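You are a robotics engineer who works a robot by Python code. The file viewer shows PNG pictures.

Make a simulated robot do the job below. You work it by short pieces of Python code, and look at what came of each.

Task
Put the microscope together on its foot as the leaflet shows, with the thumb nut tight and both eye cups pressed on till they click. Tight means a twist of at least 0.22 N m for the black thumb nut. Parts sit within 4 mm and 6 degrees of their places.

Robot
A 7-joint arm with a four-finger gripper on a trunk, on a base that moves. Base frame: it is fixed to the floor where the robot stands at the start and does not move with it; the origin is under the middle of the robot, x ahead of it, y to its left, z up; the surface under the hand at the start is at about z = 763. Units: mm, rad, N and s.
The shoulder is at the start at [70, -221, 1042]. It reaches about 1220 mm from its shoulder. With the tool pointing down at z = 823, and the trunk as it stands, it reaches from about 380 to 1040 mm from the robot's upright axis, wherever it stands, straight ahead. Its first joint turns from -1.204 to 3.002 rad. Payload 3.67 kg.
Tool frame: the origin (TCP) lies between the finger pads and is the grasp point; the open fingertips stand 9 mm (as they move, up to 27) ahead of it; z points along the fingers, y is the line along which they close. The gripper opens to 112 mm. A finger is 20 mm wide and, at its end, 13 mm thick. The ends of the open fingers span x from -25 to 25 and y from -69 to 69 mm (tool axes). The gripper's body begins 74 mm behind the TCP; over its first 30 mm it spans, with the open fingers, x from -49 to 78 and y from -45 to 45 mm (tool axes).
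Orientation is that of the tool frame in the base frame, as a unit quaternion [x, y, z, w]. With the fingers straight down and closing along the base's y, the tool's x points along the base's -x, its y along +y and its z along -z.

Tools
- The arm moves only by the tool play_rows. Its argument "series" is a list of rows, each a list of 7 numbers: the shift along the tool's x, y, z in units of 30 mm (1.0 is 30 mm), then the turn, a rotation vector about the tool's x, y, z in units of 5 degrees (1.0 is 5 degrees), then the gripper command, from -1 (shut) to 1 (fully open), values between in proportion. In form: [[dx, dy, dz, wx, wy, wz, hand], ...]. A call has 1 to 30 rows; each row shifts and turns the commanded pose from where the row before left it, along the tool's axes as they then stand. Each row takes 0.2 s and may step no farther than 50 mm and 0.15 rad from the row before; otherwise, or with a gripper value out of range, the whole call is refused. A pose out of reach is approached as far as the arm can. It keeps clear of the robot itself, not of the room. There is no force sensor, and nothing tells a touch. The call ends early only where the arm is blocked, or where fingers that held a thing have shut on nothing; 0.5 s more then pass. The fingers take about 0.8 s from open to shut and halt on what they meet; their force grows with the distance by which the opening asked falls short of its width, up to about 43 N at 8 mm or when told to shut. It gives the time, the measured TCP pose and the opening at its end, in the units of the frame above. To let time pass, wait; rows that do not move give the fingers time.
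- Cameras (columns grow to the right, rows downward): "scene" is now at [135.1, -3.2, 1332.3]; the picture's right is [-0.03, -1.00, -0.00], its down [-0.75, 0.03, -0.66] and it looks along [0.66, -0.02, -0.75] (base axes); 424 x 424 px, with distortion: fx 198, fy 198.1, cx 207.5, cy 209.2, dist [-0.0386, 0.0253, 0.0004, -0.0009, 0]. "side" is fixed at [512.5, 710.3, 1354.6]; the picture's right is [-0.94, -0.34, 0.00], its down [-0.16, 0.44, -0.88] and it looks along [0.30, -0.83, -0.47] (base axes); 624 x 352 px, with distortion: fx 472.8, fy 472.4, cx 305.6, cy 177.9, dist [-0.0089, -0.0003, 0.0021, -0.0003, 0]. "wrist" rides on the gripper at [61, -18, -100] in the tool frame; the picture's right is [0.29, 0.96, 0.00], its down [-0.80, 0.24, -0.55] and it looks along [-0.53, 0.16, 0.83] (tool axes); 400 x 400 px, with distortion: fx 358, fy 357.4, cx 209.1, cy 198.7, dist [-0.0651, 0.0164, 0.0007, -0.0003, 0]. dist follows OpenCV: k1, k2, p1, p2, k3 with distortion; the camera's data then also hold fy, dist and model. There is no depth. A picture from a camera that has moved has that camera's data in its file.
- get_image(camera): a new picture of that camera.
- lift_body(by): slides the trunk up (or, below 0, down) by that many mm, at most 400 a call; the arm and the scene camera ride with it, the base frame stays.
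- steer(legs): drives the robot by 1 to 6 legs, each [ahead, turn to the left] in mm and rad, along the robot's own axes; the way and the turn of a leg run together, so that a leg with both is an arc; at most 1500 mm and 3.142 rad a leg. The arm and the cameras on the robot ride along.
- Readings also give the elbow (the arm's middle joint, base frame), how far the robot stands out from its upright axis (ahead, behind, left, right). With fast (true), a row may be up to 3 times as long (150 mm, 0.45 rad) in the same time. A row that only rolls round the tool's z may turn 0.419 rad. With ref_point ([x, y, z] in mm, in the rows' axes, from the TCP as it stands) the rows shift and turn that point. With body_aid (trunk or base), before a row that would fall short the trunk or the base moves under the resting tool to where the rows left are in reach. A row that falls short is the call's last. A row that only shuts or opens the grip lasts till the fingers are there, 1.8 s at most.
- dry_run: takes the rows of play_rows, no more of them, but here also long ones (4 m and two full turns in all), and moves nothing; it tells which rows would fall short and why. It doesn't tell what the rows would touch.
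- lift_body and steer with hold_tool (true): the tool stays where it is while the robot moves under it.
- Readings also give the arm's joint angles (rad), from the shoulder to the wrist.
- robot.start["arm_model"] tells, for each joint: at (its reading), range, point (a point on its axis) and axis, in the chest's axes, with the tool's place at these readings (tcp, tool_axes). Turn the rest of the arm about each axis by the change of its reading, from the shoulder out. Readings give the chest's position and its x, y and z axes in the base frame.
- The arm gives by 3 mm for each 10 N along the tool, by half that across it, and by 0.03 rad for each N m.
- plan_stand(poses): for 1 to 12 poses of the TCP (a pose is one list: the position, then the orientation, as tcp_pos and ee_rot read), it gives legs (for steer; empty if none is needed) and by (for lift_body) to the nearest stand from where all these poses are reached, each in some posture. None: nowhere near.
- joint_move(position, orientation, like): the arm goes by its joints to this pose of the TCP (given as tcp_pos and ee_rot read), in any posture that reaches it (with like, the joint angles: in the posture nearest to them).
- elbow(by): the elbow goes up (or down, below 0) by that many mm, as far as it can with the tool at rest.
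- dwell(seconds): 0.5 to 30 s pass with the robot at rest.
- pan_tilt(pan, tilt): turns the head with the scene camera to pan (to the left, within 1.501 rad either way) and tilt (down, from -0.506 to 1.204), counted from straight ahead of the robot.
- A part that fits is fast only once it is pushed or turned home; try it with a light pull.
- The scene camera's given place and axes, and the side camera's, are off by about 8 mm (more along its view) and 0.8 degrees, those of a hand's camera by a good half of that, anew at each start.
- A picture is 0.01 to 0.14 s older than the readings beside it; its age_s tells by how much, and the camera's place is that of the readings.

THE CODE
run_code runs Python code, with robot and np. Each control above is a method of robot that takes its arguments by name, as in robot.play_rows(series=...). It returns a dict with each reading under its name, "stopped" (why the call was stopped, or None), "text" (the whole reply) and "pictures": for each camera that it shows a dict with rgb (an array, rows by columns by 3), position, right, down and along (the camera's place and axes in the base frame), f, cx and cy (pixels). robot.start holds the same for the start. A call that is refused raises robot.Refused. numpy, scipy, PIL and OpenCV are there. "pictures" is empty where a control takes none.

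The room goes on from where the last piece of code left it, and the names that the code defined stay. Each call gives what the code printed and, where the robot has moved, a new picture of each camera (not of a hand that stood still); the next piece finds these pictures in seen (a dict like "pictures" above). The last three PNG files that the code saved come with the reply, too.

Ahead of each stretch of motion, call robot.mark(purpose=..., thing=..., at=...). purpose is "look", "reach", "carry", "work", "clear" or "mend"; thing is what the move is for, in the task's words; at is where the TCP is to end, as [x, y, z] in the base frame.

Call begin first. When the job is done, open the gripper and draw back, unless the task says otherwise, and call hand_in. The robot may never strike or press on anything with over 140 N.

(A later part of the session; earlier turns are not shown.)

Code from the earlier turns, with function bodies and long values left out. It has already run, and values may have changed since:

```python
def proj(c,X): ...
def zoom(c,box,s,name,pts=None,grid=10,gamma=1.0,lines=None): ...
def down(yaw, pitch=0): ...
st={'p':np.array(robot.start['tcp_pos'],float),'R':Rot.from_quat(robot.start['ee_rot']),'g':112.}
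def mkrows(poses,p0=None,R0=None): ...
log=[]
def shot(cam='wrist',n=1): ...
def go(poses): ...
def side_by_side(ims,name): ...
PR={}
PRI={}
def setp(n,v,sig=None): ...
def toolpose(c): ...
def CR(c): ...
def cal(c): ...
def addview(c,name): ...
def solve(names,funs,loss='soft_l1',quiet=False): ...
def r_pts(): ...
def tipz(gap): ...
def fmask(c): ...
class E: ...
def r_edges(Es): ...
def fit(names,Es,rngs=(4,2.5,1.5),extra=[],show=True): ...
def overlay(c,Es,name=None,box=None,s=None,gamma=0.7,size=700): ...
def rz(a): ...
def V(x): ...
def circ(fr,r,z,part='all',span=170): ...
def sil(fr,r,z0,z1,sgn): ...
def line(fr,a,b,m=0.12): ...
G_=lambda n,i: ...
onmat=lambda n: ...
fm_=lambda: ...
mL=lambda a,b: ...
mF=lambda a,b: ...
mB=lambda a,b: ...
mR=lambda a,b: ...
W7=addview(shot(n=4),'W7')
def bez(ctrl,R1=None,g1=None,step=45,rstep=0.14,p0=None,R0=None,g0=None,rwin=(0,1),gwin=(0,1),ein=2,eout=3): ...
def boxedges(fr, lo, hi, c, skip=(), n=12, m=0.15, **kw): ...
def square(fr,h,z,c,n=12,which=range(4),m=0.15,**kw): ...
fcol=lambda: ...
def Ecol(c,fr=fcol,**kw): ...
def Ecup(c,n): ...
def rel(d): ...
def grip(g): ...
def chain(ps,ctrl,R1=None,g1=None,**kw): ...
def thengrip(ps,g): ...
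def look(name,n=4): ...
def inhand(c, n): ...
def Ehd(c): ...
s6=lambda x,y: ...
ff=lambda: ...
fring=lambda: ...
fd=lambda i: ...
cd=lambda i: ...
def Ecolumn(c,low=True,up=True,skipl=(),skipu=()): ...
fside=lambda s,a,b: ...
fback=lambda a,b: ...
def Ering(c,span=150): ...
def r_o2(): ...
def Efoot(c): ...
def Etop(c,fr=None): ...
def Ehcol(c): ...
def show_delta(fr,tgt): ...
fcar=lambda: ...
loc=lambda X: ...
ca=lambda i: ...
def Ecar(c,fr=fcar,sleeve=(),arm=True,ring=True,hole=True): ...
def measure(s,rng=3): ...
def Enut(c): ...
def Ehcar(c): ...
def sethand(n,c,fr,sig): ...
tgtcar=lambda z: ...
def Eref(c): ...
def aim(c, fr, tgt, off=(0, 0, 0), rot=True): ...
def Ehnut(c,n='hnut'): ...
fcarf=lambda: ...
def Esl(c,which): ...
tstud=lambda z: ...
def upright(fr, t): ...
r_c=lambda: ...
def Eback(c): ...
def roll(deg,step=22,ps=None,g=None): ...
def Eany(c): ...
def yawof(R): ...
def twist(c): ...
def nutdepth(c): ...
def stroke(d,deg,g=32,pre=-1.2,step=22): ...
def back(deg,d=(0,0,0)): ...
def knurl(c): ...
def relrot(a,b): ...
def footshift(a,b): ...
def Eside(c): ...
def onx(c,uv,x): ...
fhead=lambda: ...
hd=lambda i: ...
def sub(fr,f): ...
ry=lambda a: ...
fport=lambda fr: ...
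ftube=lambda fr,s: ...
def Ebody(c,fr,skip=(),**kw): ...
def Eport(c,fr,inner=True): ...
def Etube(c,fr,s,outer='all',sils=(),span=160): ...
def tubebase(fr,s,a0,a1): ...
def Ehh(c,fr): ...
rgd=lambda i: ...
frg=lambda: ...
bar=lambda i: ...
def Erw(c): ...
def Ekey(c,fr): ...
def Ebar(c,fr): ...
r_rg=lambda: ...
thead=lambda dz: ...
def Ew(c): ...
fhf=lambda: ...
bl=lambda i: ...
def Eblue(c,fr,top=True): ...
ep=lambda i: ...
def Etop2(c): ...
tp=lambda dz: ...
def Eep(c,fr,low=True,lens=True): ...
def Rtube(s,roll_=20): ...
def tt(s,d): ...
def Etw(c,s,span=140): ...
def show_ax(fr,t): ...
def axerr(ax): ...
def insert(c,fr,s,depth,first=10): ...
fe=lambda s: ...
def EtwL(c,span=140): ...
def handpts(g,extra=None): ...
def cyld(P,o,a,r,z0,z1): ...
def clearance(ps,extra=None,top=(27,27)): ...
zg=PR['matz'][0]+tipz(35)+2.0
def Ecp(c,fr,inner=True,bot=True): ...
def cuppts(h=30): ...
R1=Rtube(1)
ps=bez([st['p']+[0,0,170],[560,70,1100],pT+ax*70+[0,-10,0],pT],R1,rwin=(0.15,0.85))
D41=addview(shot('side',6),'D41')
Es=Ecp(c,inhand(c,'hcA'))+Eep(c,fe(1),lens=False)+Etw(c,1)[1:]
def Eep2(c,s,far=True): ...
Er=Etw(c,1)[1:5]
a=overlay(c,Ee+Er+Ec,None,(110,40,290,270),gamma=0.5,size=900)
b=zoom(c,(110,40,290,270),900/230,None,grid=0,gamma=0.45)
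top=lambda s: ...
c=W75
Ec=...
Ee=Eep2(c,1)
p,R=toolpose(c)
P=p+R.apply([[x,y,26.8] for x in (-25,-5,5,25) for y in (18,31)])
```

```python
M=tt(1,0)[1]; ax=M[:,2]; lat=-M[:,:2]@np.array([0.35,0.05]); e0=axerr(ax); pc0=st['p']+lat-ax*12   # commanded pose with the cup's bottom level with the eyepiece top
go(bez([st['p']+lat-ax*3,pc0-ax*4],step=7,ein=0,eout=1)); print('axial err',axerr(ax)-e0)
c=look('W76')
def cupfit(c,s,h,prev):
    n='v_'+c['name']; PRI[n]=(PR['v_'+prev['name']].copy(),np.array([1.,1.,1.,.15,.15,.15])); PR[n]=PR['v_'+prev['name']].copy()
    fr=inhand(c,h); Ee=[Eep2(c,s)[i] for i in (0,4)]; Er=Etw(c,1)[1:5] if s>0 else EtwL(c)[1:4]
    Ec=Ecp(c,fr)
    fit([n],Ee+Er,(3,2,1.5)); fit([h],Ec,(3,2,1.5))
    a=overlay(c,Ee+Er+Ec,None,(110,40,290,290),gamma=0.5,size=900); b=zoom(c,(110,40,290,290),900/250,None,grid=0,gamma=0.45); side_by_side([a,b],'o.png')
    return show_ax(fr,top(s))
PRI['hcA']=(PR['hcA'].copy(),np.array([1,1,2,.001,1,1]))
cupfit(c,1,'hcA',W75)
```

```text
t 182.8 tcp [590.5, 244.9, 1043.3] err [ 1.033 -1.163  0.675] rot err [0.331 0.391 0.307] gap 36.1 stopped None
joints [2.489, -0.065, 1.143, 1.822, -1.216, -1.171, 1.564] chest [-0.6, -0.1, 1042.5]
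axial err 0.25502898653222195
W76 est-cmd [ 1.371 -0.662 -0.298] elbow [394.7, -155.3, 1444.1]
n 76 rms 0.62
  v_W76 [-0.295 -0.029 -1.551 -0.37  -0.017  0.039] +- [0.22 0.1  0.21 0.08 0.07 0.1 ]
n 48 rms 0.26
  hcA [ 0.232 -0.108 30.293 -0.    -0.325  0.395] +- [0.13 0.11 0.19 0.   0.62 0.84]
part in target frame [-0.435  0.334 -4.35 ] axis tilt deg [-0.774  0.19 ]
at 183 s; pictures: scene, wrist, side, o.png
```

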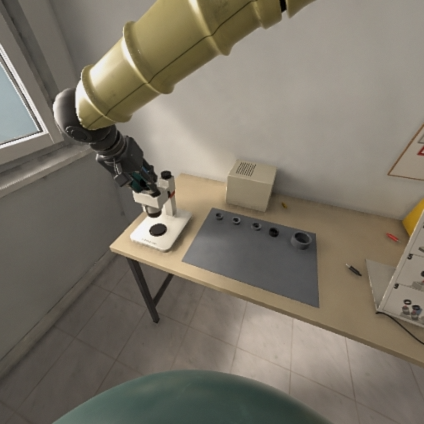

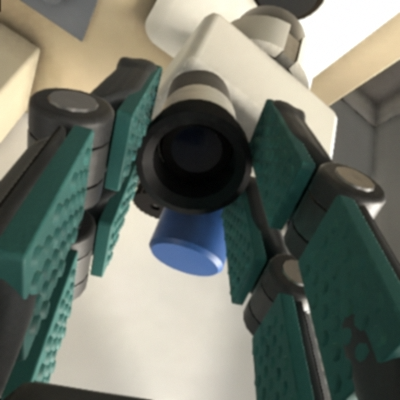

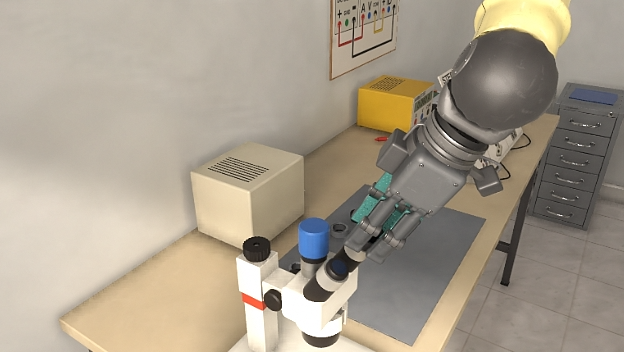

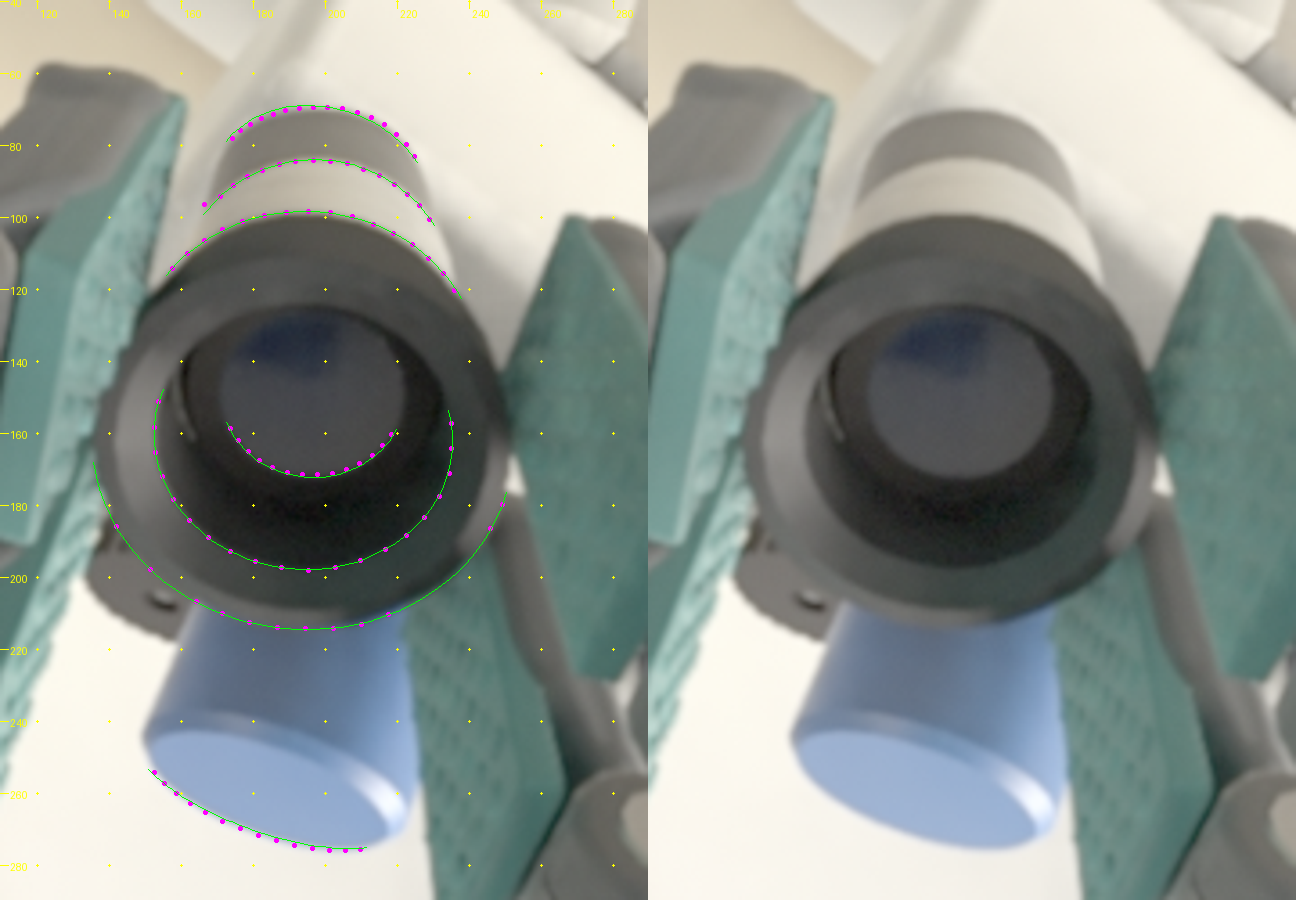

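```python
robot.mark(purpose='work',thing='first eye cup',at=[float(v) for v in pc0-ax*9])
pc0=pc0+M[:,:2]@np.array([0.25,-0.2])
go(bez([pc0-ax*15],step=3,ein=0,eout=0)); print('axial err',axerr(ax)-e0)
c=look('W77'); D42=addview(shot('side',6),'D42'); cupfit(c,1,'hcA',W76)
```

```text
t 183.8 tcp [591.9, 244.9, 1040.2] err [-2.729 -0.081  7.233] rot err [ 0.07  -0.114  0.042] gap 36.1 stopped None
joints [2.482, -0.068, 1.141, 1.822, -1.23, -1.176, 1.573] chest [-0.8, 0.5, 1042.2]
axial err 7.890673275467159
W77 est-cmd [-3.326  0.414  6.674] elbow [399.6, -153.8, 1441.5]
n 76 rms 0.65
  v_W77 [ 0.426  0.235 -1.799 -0.413  0.089  0.264] +- [0.22 0.1  0.2  0.08 0.07 0.1 ]
n 50 rms 0.31
  hcA [ 0.235 -0.117 30.251 -0.    -0.113  0.073] +- [0.12 0.1  0.19 0.   0.63 0.85]
part in target frame [-0.141 -0.095 -7.395] axis tilt deg [ 0.03  -0.085]
at 184 s; pictures: scene, wrist, side, o.png
```

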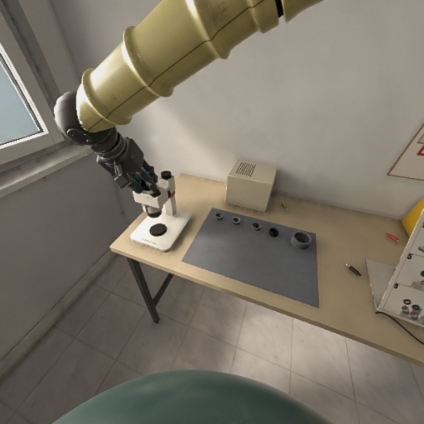

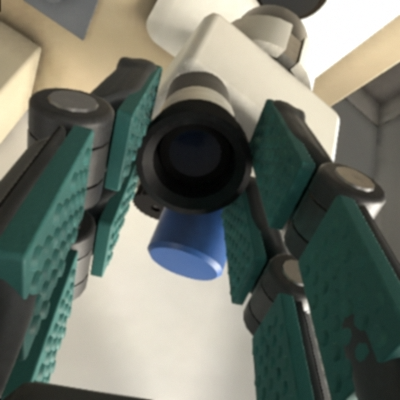

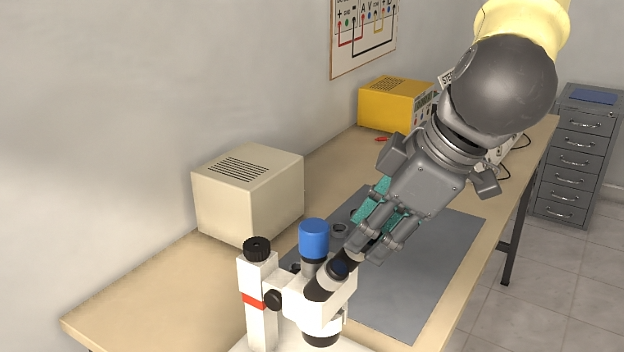

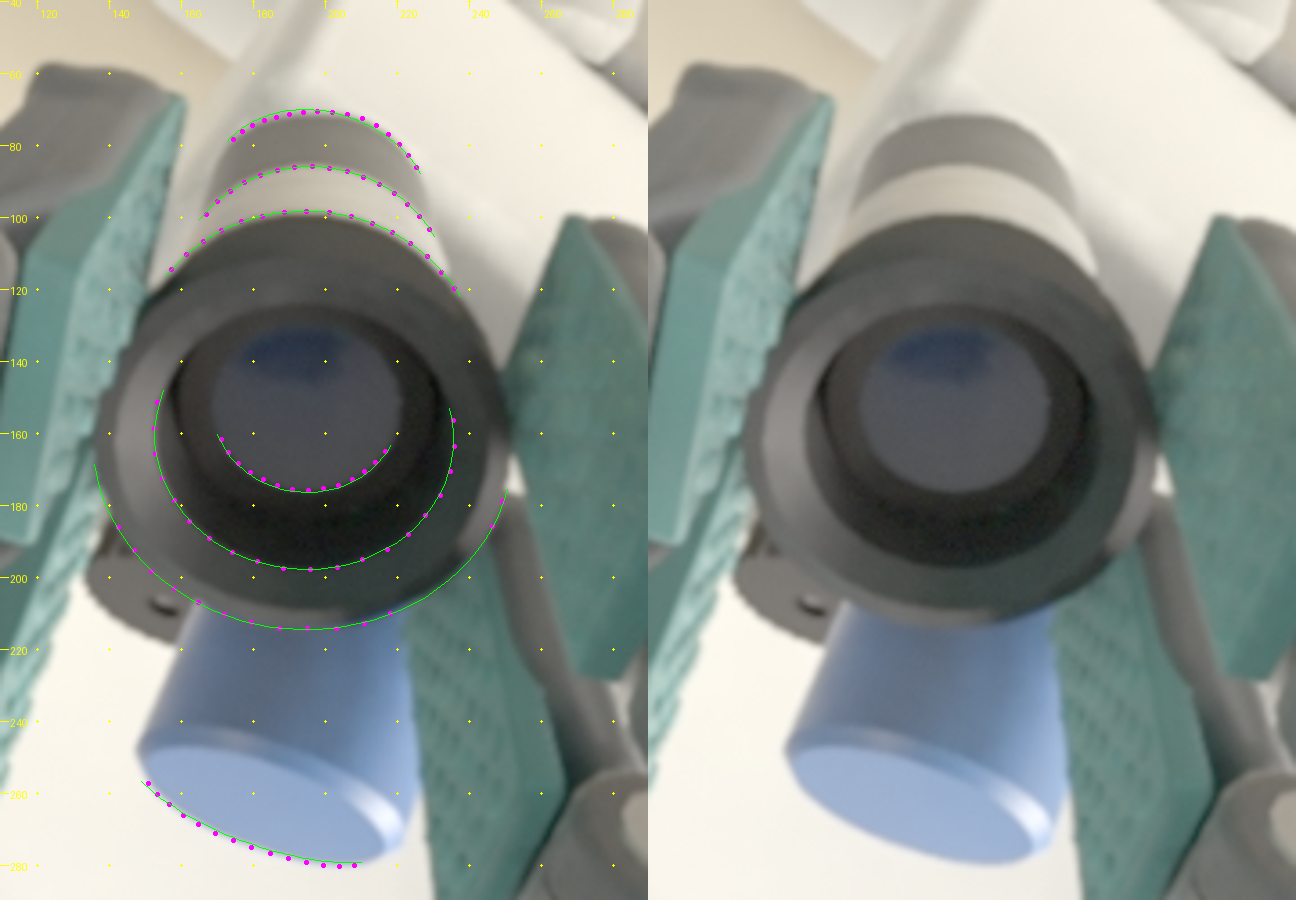

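```python
go(bez([pc0-ax*4],step=5,ein=0,eout=0)); print('axial err',axerr(ax)-e0)
c=look('W78'); D43=addview(shot('side',6),'D43')
side_by_side([zoom(w,(110,40,290,290),2.9,None,grid=20,gamma=0.5) for w in (W76,W77,W78)],'o.png')
side_by_side([zoom(w,(300,210,400,300),8,None,grid=20,gamma=0.7) for w in (D42,D43)],'o2.png')
```

```text
t 184.8 tcp [588.7, 246.7, 1043.2] err [-0.605  0.391  0.7  ] rot err [ 0.064 -0.004  0.033] gap 36.1 stopped None
joints [2.489, -0.07, 1.147, 1.82, -1.222, -1.178, 1.569] chest [0.8, 0.9, 1041.6]
axial err 1.2569317230421657
W78 est-cmd [-0.497  0.586 -0.034] elbow [392.0, -153.5, 1442.0]
at 185 s; pictures: scene, wrist, side, o.png, o2.png
```

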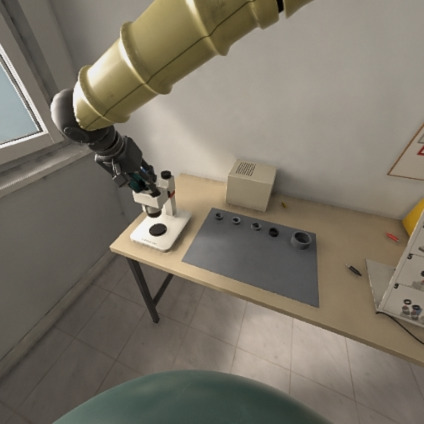

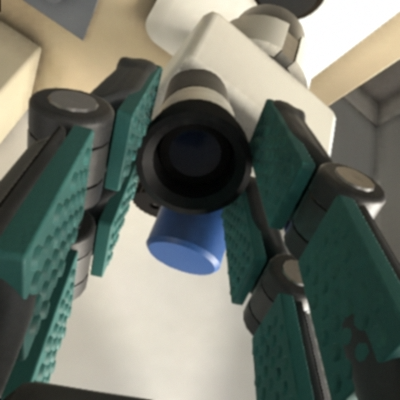

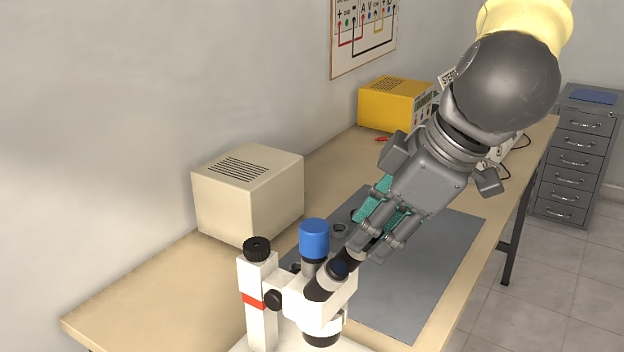

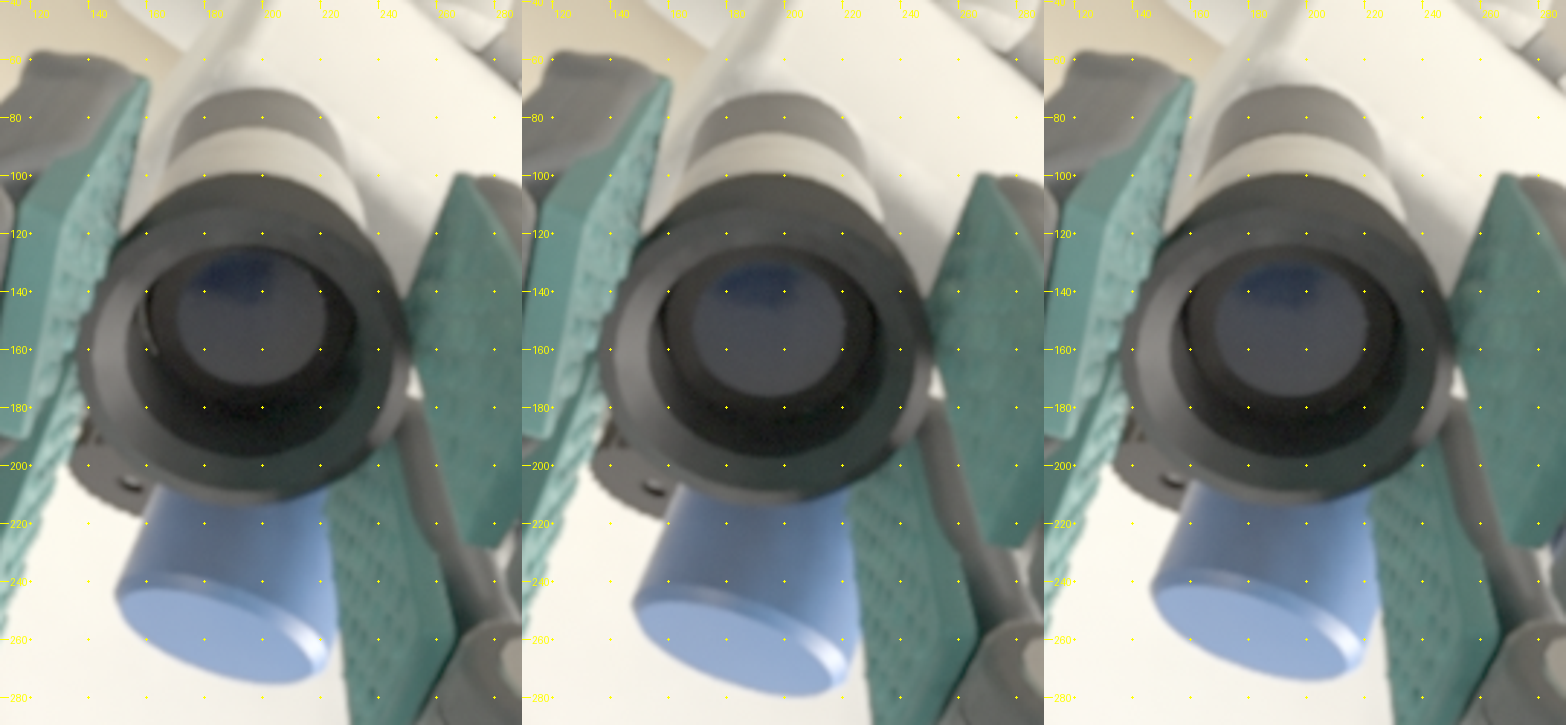

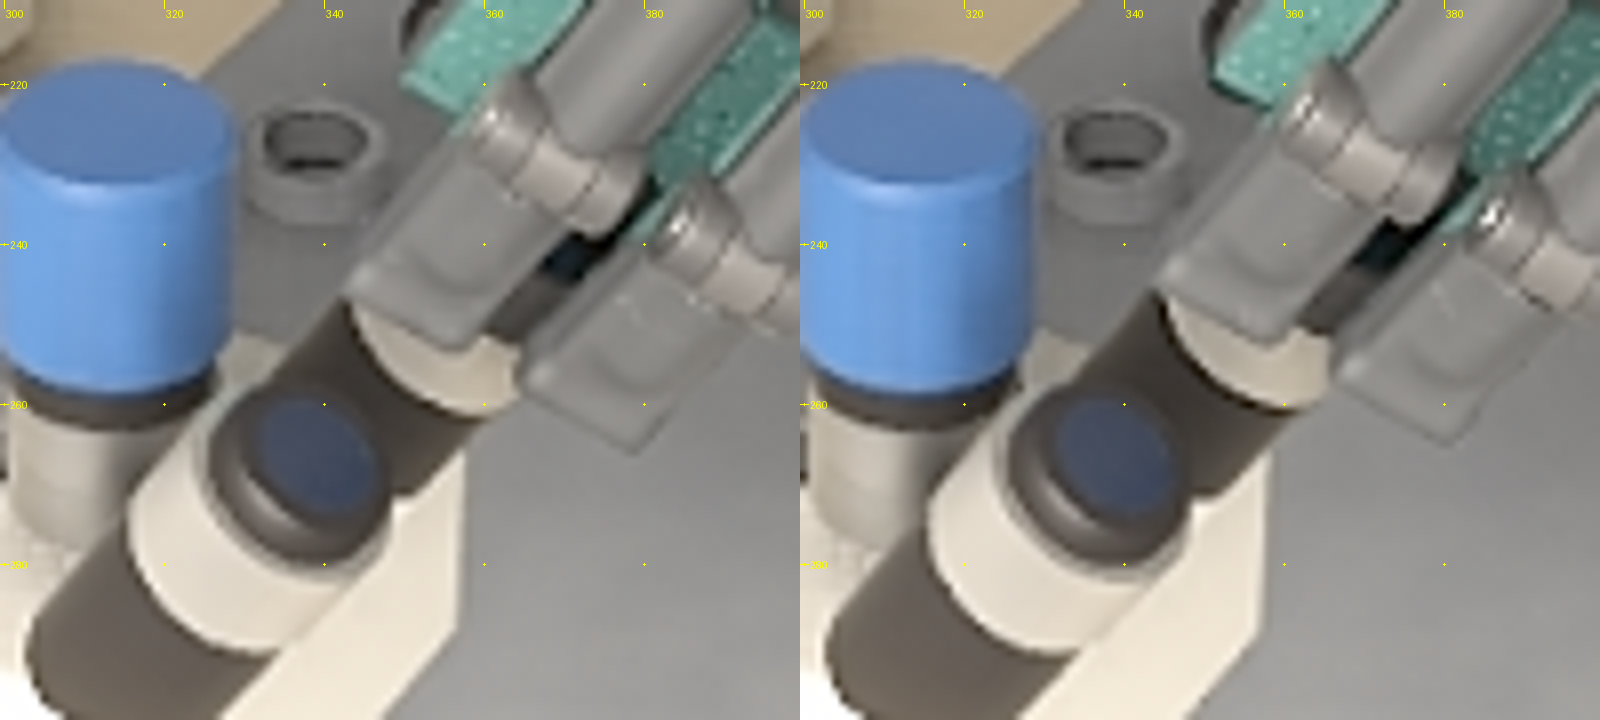

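```python
go(bez([pc0-ax*18],step=4,ein=0,eout=0)); print('axial err',axerr(ax)-e0)
c=look('W79'); D44=addview(shot('side',6),'D44')
def lensrel(c,h):
    setp('lens',[0,0,7.5],[2,2,5]); fr=inhand(c,h); fl=sub(fr,lambda:(PR['lens'],np.eye(3)))
    Ec=Ecp(c,fr); El=[E(c,circ(fl,G_('epd',5),0),30,minmag=1.5),E(c,circ(fl,G_('epd',0),20.6-48,'near',100),16,minmag=3)]
    fit([h],Ec,(3,2,1.5),show=False); fit(['lens'],El,(4,3,2,1.5),show=False); print(c['name'],'cup in hand',PR[h],'lens in cup',PR['lens'])
for w in (W76,W77,W78,W79): lensrel(w,'hcA')
side_by_side([zoom(w,(110,40,290,290),2.9,None,grid=20,gamma=0.5) for w in (W77,W78,W79)],'o.png')
side_by_side([zoom(w,(230,210,400,352),4.7,None,grid=20,gamma=0.7) for w in (D41,D44)],'o2.png')
```

```text
t 185.9 tcp [592.2, 244.5, 1039.7] err [-3.881 -0.119  9.333] rot err [ 0.178 -0.248  0.085] gap 35.6 stopped None
joints [2.487, -0.07, 1.136, 1.824, -1.227, -1.168, 1.569] chest [0.2, 0.3, 1042.9]
axial err 10.263823060387587
W79 est-cmd [-4.557  0.013  9.355] elbow [396.4, -149.9, 1443.2]
W76 cup in hand [ 0.232 -0.108 30.293 -0.    -0.326  0.396] lens in cup [0.358 0.552 2.753]
W77 cup in hand [ 0.235 -0.117 30.251 -0.    -0.113  0.073] lens in cup [0.164 0.022 6.323]
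W78 cup in hand [ 0.251 -0.152 30.195 -0.    -0.191  0.288] lens in cup [0.396 0.134 5.837]
W79 cup in hand [ 0.228 -0.145 30.226 -0.    -0.115  0.029] lens in cup [0.14  0.028 6.331]
at 186 s; pictures: scene, wrist, side, o.png, o2.png
```

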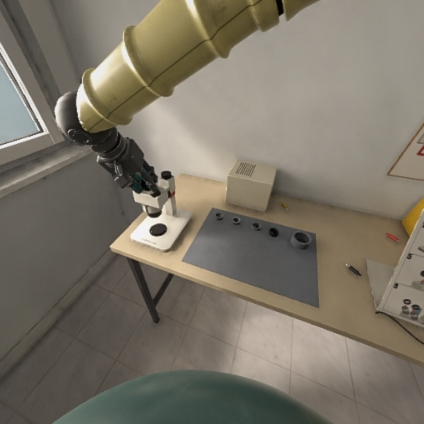

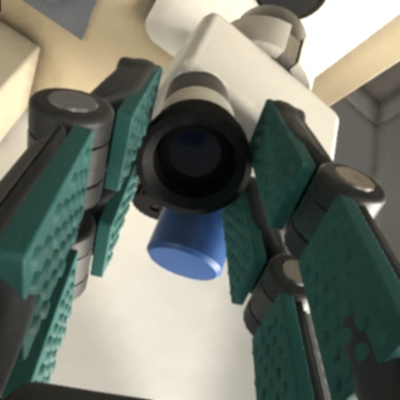

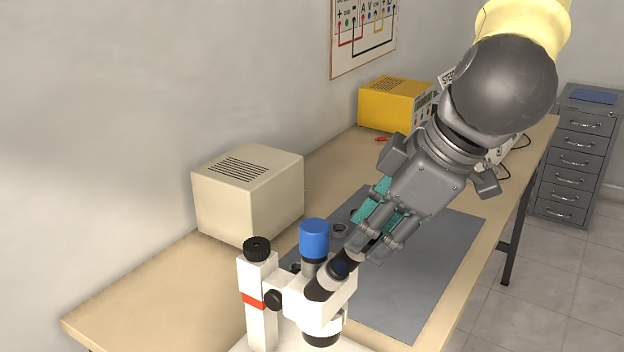

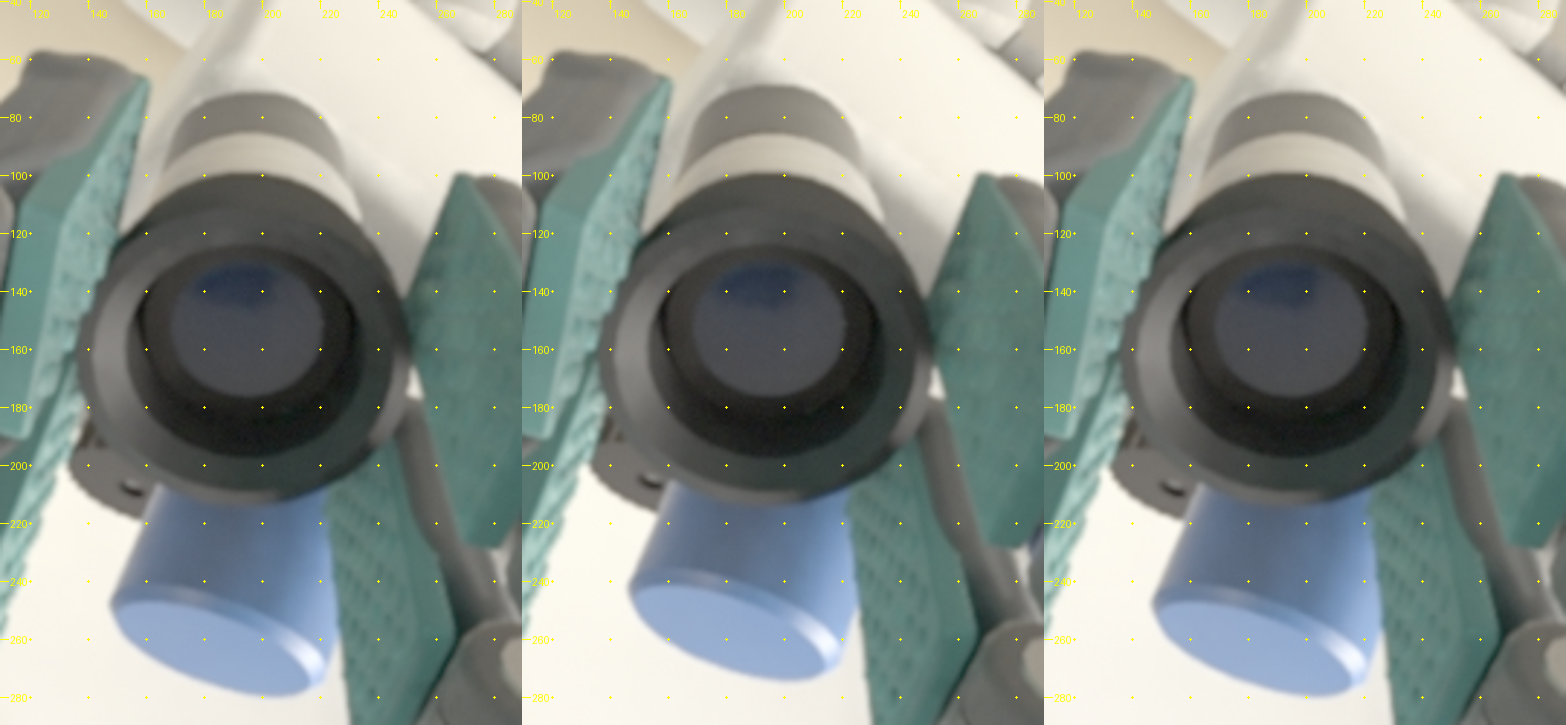

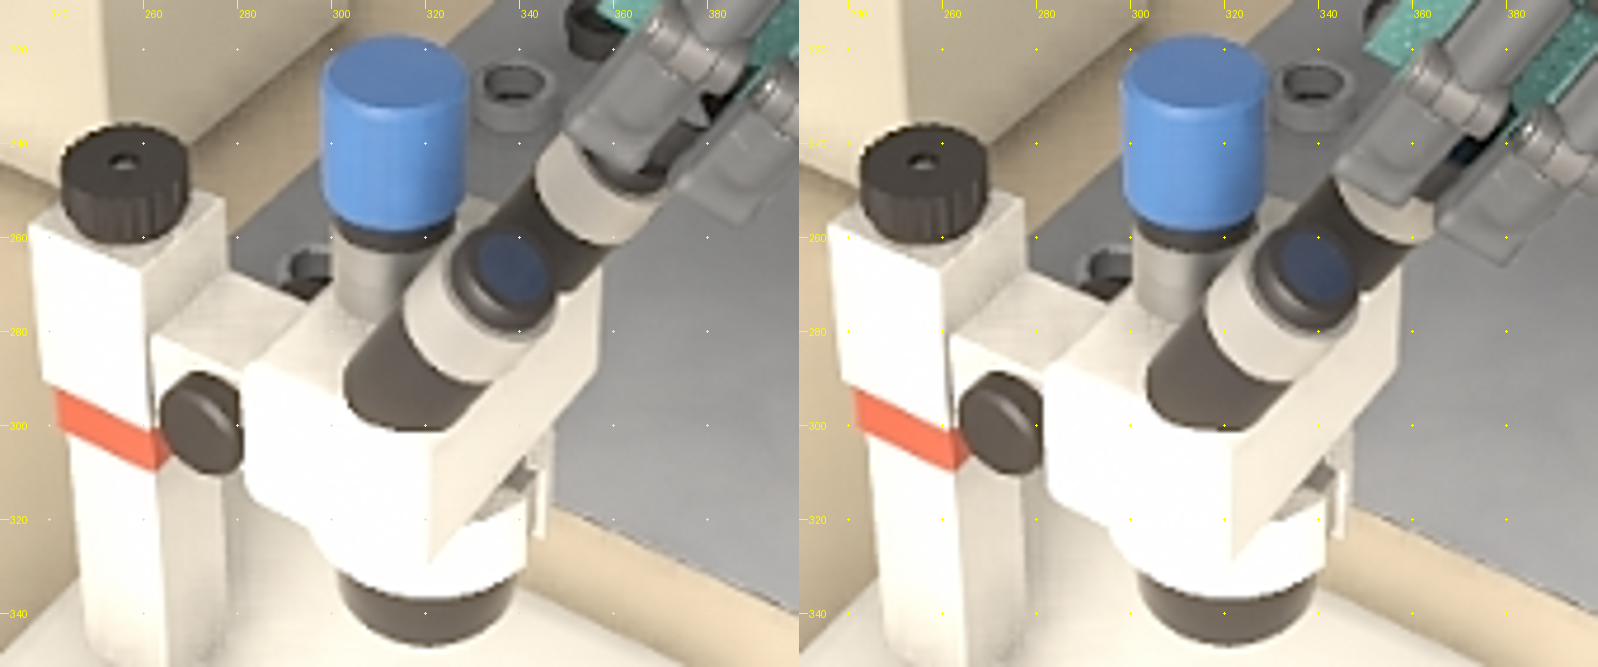

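```python
for r in log[-40:]:
    if r['tcp_pos'][1]<100: print(r['t'],r['tcp_pos'],r['elbow'])
pB=np.r_[PR['cupB'],zg+1]
p0_=thengrip(bez([pc0-ax*9],step=9,ein=0,eout=0),47)
p1=chain(p0_,[pc0+ax*20],step=16,ein=1,eout=0)
p2=chain(p1,[p1[-1][0]+ax*45,[570,60,1080],[710,-182.5,990],pB+[0,0,32]],down(-13.5),56,rwin=(0.15,0.85),gwin=(0.4,0.85))[len(p1):]
clearance(p1+p2,top=(38,27)); print(robot.dry_run(series=mkrows(p1+p2))['text'][:300])
```

```text
117.7 [686.1, -189.1, 1012.2] [346.5, -501.5, 1383.4]
119.0 [676.6, -277.9, 922.7] [336.9, -561.5, 1332.2]
120.8 [675.8, -277.7, 864.3] [359.9, -557.6, 1316.3]
136.0 [738.3, -117.8, 865.7] [455.6, -415.0, 1331.2]
137.7 [733.4, -117.0, 835.7] [463.9, -416.2, 1324.1]
149.3 [754.4, -35.5, 852.1] [486.8, -341.0, 1329.8]
151.6 [755.3, -34.2, 811.9] [498.7, -333.3, 1310.3]
162.5 [774.0, 40.6, 852.3] [510.4, -281.6, 1317.1]
164.9 [772.4, 37.3, 813.1] [520.5, -275.7, 1297.3]
176.9 [695.3, 34.6, 822.6] [519.8, -351.3, 1274.2]
178.5 [694.0, 35.4, 791.9] [527.8, -342.9, 1261.4]
[ 594.  245. 1034.] 26 [-6, 18] 17 head 10 minz 995
[ 592.  246. 1038.] 26 [-6, 18] 19 head 14 minz 999
[ 592.  246. 1038.] 47 [5, 8] 21 head 13 minz 998
[ 589.  246. 1043.] 47 [5, 8] 24 head 18 minz 1003
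[ 583.  248. 1053.] 47 [6, 16] 30 head 28 minz 1013
[ 578.  249. 1063.] 47 [16, 27] 37 head 39 minz 1023
[ 572.  243. 1074.] 47 [26, 40] 46 head 51 minz 1033
[ 571.  214. 1079.] 47 [28, 59] 50 head 57 minz 1039
[ 577.  171. 1077.] 47 [30, 92] 62 head 61 minz 1037
[ 586.  129. 1070.] 47 [64, 128] 89 head 71 minz 1031
[ 597.   88. 1060.] 47 [98, 164] 121 head 91 minz 1022
[ 610.   48. 1047.] 47 [133, 198] 153 head 120 minz 1011
[ 623.    9. 1032.] 48 [168, 234] 188 head 151 minz 997
[ 638.  -29. 1015.] 50 [201, 267] 224 head 180 minz 982
[653. -65. 994.] 51 [233, 298] 257 head 210 minz 963
[668. -99. 971.] 53 [263, 329] 288 head 241 minz 941
[ 682. -129.  943.] 54 [289, 355] 314 head 267 minz 916
[ 695. -156.  911.] 56 [312, 377] 337 head 289 minz 885
[ 705. -175.  873.] 56 [333, 397] 356 head 308 minz 847
[ 709. -181.  845.] 56 [343, 407] 365 head 314 minz 820
[ 710. -183.  830.] 56 [347, 411] 368 head 316 minz 805
[ 710. -183.  824.] 56 [349, 412] 370 head 316 minz 799
every row is in reach
at 186 s; pictures: scene, wrist, side
```

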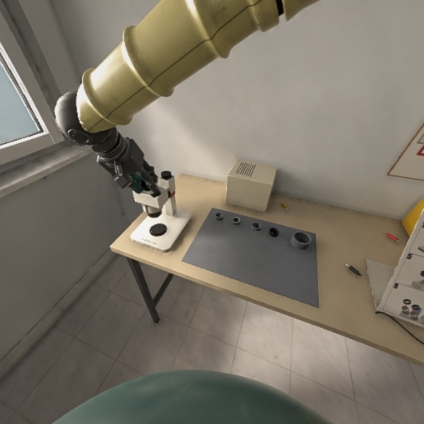

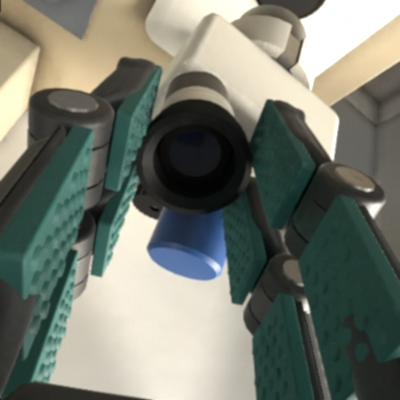

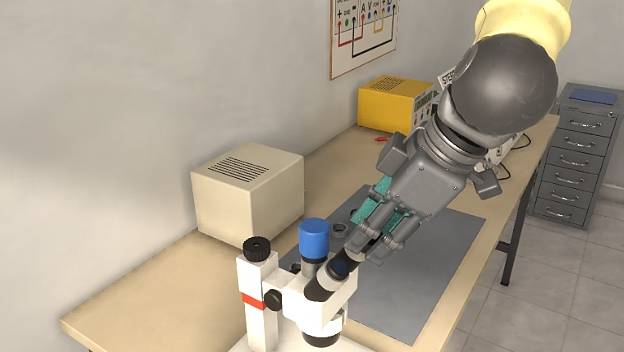

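```python
p0_=thengrip(bez([pc0-ax*9],step=10,ein=0,eout=0),45)
p1=chain(p0_,[pc0+ax*20],step=16,ein=1,eout=0)
p2=chain(p1,[p1[-1][0]+ax*55,[565,60,1085],[710,-182.5,990],pB+[0,0,32]],down(-13.5),56,rwin=(0.15,0.85),gwin=(0.4,0.85))[len(p1):]
robot.mark(purpose='clear',thing='first eye cup',at=[float(v) for v in p1[-1][0]])
go(p1); look('W80')
robot.mark(purpose='reach',thing='second eye cup',at=[float(v) for v in pB])
go(p2); c=look('W81'); D45=addview(shot('side',6),'D45')
Es=Ecp(c,onmat('cupB')); fit(['cupB','v_W81'],Es,(6,4,2,1.5))
p,R=toolpose(c); dB=R.inv().apply(onmat('cupB')()[0]-p); print('cup in tool',dB,'tool z',R.apply([0,0,1]))
side_by_side([overlay(c,Es,None,None,gamma=0.5,size=600),zoom(D45,(280,200,400,320),6,None,grid=0,gamma=0.7),zoom(W80,(120,30,280,200),3.5,None,grid=0,gamma=0.6)],'o.png')
```

```text
t 187.6 tcp [576.9, 248.4, 1063.6] err [-0.789 -0.808  0.299] rot err [-0.046 -0.01   0.005] gap 44.8 stopped None
joints [2.517, -0.061, 1.171, 1.82, -1.189, -1.199, 1.555] chest [0.6, -0.6, 1042.1]
W80 est-cmd [-0.759 -0.507  0.131] elbow [385.4, -157.4, 1454.5]
t 191.3 tcp [710.0, -184.1, 822.8] err [ 0.156 -1.444 -1.493] rot err [0.141 0.214 0.174] gap 55.5 stopped None
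joints [2.162, 0.658, 0.787, 1.901, -1.215, -1.082, 1.201] chest [-0.5, -0.2, 1041.5]
W81 est-cmd [ 0.264 -0.902 -2.436] elbow [438.4, -522.0, 1259.9]
n 56 rms 0.33
  cupB [ 709.436 -182.844] +- [0.62 0.61]
  v_W81 [ 0.    -0.     0.767  0.     0.005 -0.   ] +- [0.6  0.6  0.24 0.12 0.12 0.12]
cup in tool [ 0.603  0.457 60.176] tool z [-0.003  0.002 -1.   ]
at 191 s; pictures: scene, wrist, side, o.png
```

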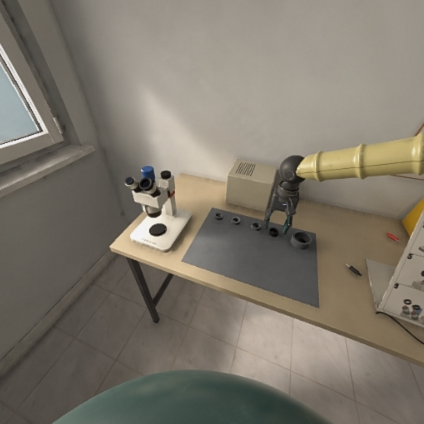

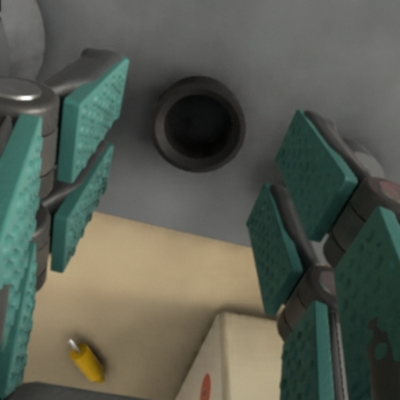

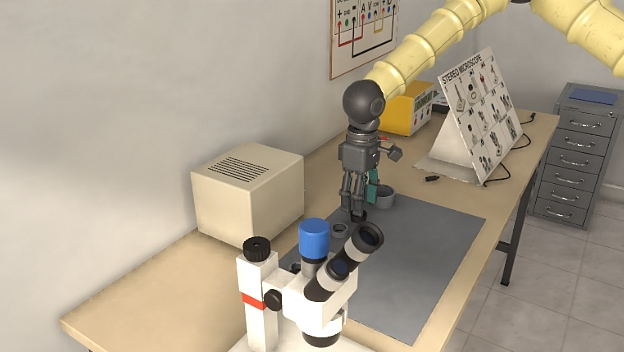

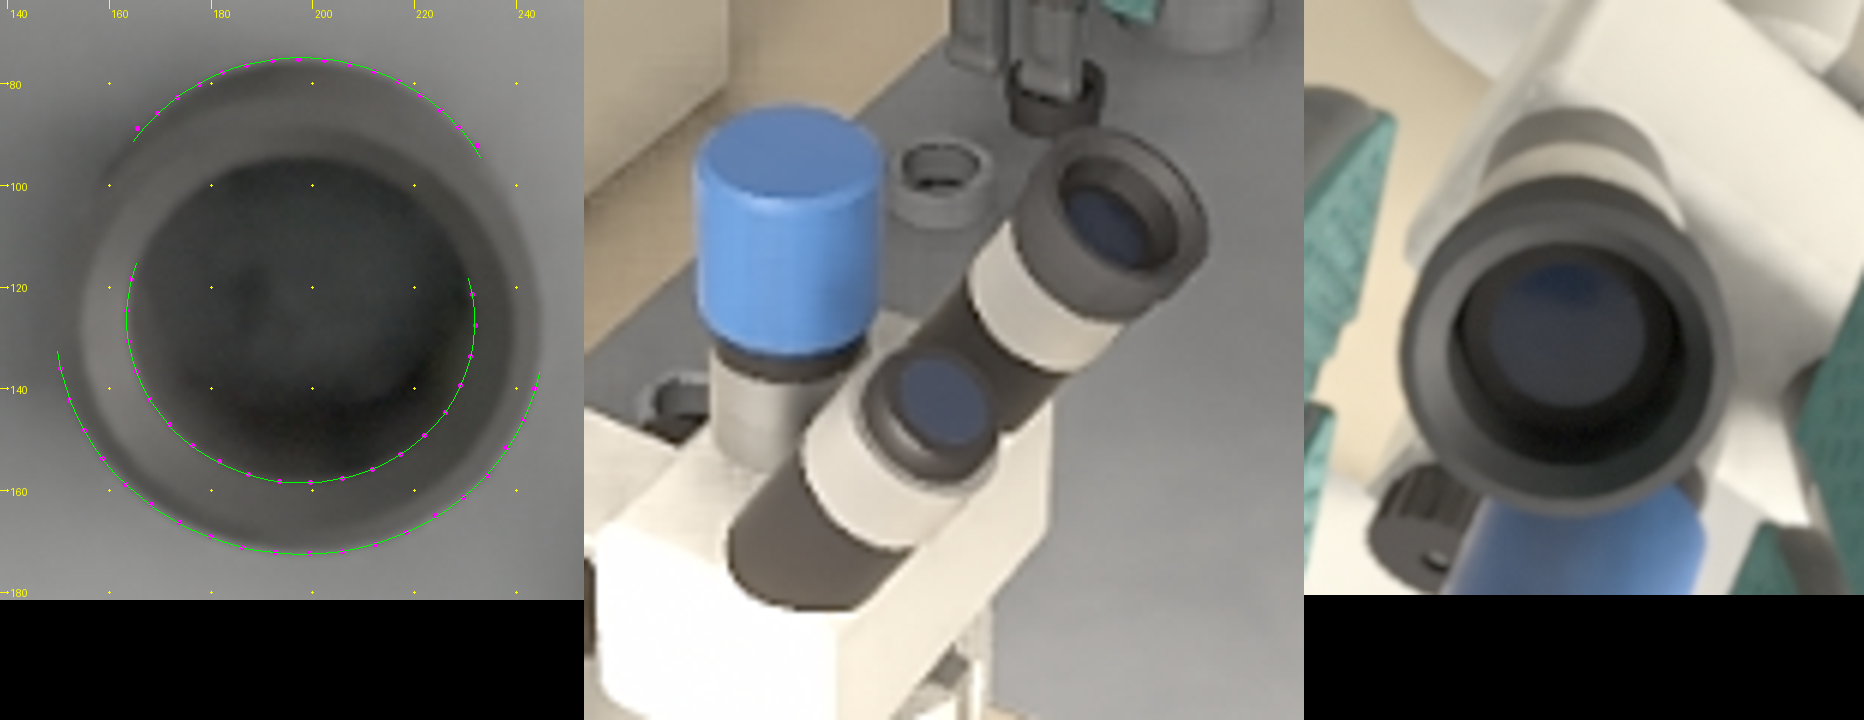

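```python
go(thengrip(bez([rel([0.7,0.55,30.3])],g1=47,step=16,ein=0,eout=2),26))
c=look('W82')
setp('hcB',[0,0,30,0,0,0],[2,2,1,.001,1.5,1.5])
Es=Ecp(c,inhand(c,'hcB')); fit(['hcB'],Es,(4,3,2,1.5)); overlay(c,Es,'o.png',(100,60,300,260),gamma=0.5)
ax=tt(-1,0)[1][:,2]; R1=Rtube(-1)
for rl in (20,10,0):
    Rr=Rtube(-1,rl); print('roll',rl)
    clearance([(tt(-1,19.5)[0]-Rr.apply([0,0,30.2]),Rr,g) for g in (36,44)],top=(38,27))
pT=tt(-1,27+14)[0]-R1.apply(PR['hcB'][:3])
ps=bez([st['p']+[0,0,190],[530,90,1150],pT+ax*85+[0,0,0],pT],R1,rwin=(0.15,0.85))
clearance([(p,R,36) for p,R,g in ps],cuppts(),top=(38,27)); print(len(ps),robot.dry_run(series=mkrows(ps))['text'][:400])
```

```text
t 192.7 tcp [711.8, -183.1, 792.7] err [ 2.509 -1.142 -1.293] rot err [0.154 0.328 0.174] gap 36.4 stopped None
joints [2.122, 0.649, 0.777, 1.897, -1.246, -1.051, 1.215] chest [-0.4, -0.1, 1041.4]
W82 est-cmd [ 1.907 -1.201 -1.706] elbow [449.6, -515.9, 1246.7]
n 48 rms 0.53
  hcB [ 1.397 -0.008 30.959  0.    -0.642  0.562] +- [0.14 0.13 0.19 0.   0.76 1.15]
roll 20
[ 607.  308. 1038.] 36 [7, 3] 19 head 12 minz 997
[ 607.  308. 1038.] 44 [6, 7] 20 head 12 minz 997
roll 10
[ 607.  308. 1038.] 36 [10, 3] 17 head 14 minz 999
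[ 607.  308. 1038.] 44 [7, 7] 17 head 14 minz 999
roll 0
[ 607.  308. 1038.] 36 [11, 3] 12 head 17 minz 1002
[ 607.  308. 1038.] 44 [8, 7] 13 head 17 minz 1002
[ 709. -181.  808.] 36 [352, 414] 372 head 314 minz 778
[ 706. -177.  836.] 36 [341, 404] 362 head 310 minz 806
[ 698. -164.  876.] 36 [321, 386] 345 head 297 minz 846
[ 687. -144.  912.] 36 [298, 364] 325 head 276 minz 881
[ 674. -119.  944.] 36 [274, 340] 300 head 253 minz 913
[660. -91. 974.] 36 [248, 314] 274 head 230 minz 942
[ 646.  -61. 1000.] 36 [219, 286] 248 head 209 minz 967
[ 632.  -28. 1023.] 36 [191, 258] 224 head 183 minz 990
[ 619.    7. 1044.] 36 [166, 232] 195 head 155 minz 1010
[ 607.   44. 1062.] 36 [140, 205] 166 head 127 minz 1027
[ 595.   82. 1078.] 36 [107, 173] 138 head 104 minz 1041
[ 585.  122. 1090.] 36 [73, 139] 110 head 90 minz 1053
[ 578.  163. 1099.] 36 [48, 108] 87 head 86 minz 1061
[ 573.  205. 1104.] 36 [46, 81] 72 head 87 minz 1065
[ 572.  247. 1103.] 36 [48, 64] 66 head 83 minz 1063
[ 577.  288. 1092.] 36 [41, 52] 57 head 69 minz 1052
[ 587.  307. 1075.] 36 [27, 34] 45 head 51 minz 1035
[ 595.  310. 1062.] 36 [16, 20] 34 head 38 minz 1022
[ 597.  310. 1058.] 36 [13, 15] 30 head 33 minz 1017
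19 every row is in reach
at 193 s; pictures: scene, wrist, side, o.png
```

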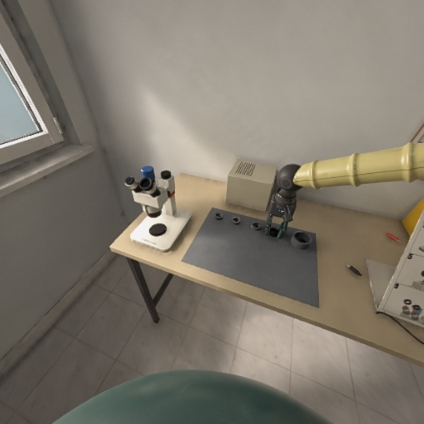

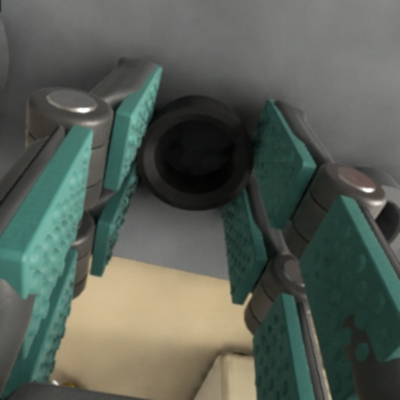

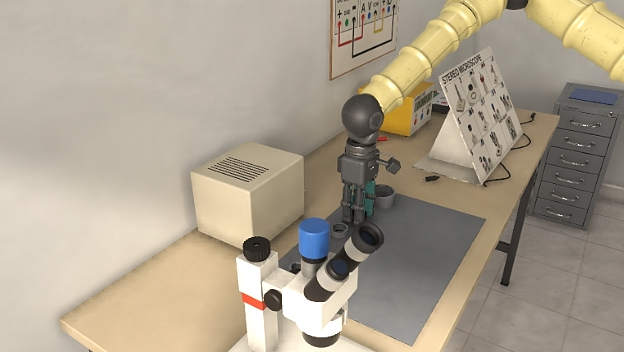

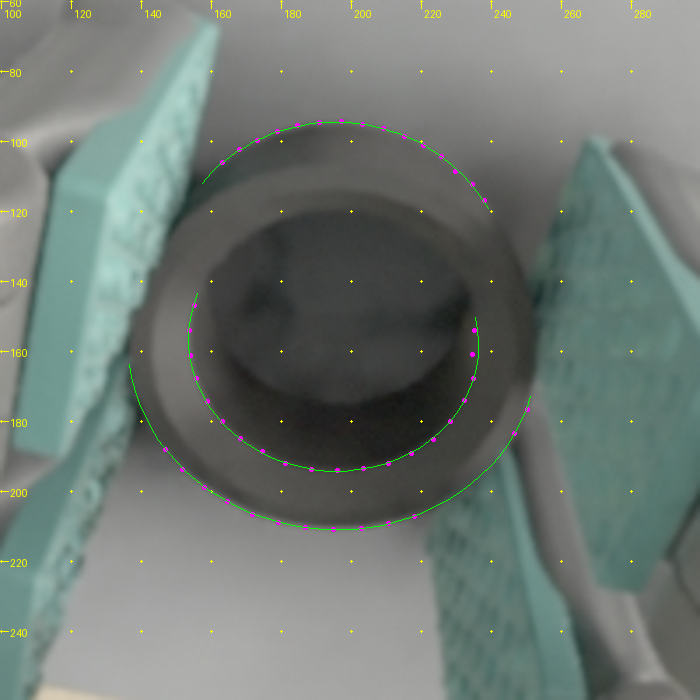

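```python
R1=Rtube(-1,10)
pT=tt(-1,27+14)[0]-R1.apply(PR['hcB'][:3])
ps=bez([st['p']+[0,0,190],[530,90,1150],pT+ax*85,pT],R1,rwin=(0.15,0.85))
robot.mark(purpose='carry',thing='second eye cup',at=[float(v) for v in tt(-1,23)[0]-R1.apply(PR['hcB'][:3])])
go(ps); c=look('W83'); D46=addview(shot('side',6),'D46')
PRI['v_W83']=(np.zeros(6),np.array([1.5,1.5,1.5,.15,.15,.15])); PR['v_W83']=np.array([0,0,-1.5,0,0,0.]); PR['eL']=np.array([0,0,-21.])
Ee=Eep2(c,-1); Ee.pop(1); Er=EtwL(c)[1:4]; Ec=Ecp(c,inhand(c,'hcB'),bot=False)+[E(c,circ(inhand(c,'hcB'),G_('cupi',2),G_('cupi',3),'far',150),16,minmag=3)]
overlay(c,Ee+Er+Ec,'o.png',(90,0,330,290),gamma=0.5,size=900)
```

```text
t 197.0 tcp [598.7, 308.3, 1056.8] err [ 1.34  -1.578 -0.738] rot err [ 0.158  0.082 -0.014] gap 36.4 stopped None
joints [2.531, -0.195, 1.117, 1.663, -1.101, -1.157, 2.012] chest [-0.5, 0.3, 1041.5]
W83 est-cmd [ 0.93  -1.583 -1.332] elbow [372.8, -86.7, 1444.1]
at 197 s; pictures: scene, wrist, side, o.png
```

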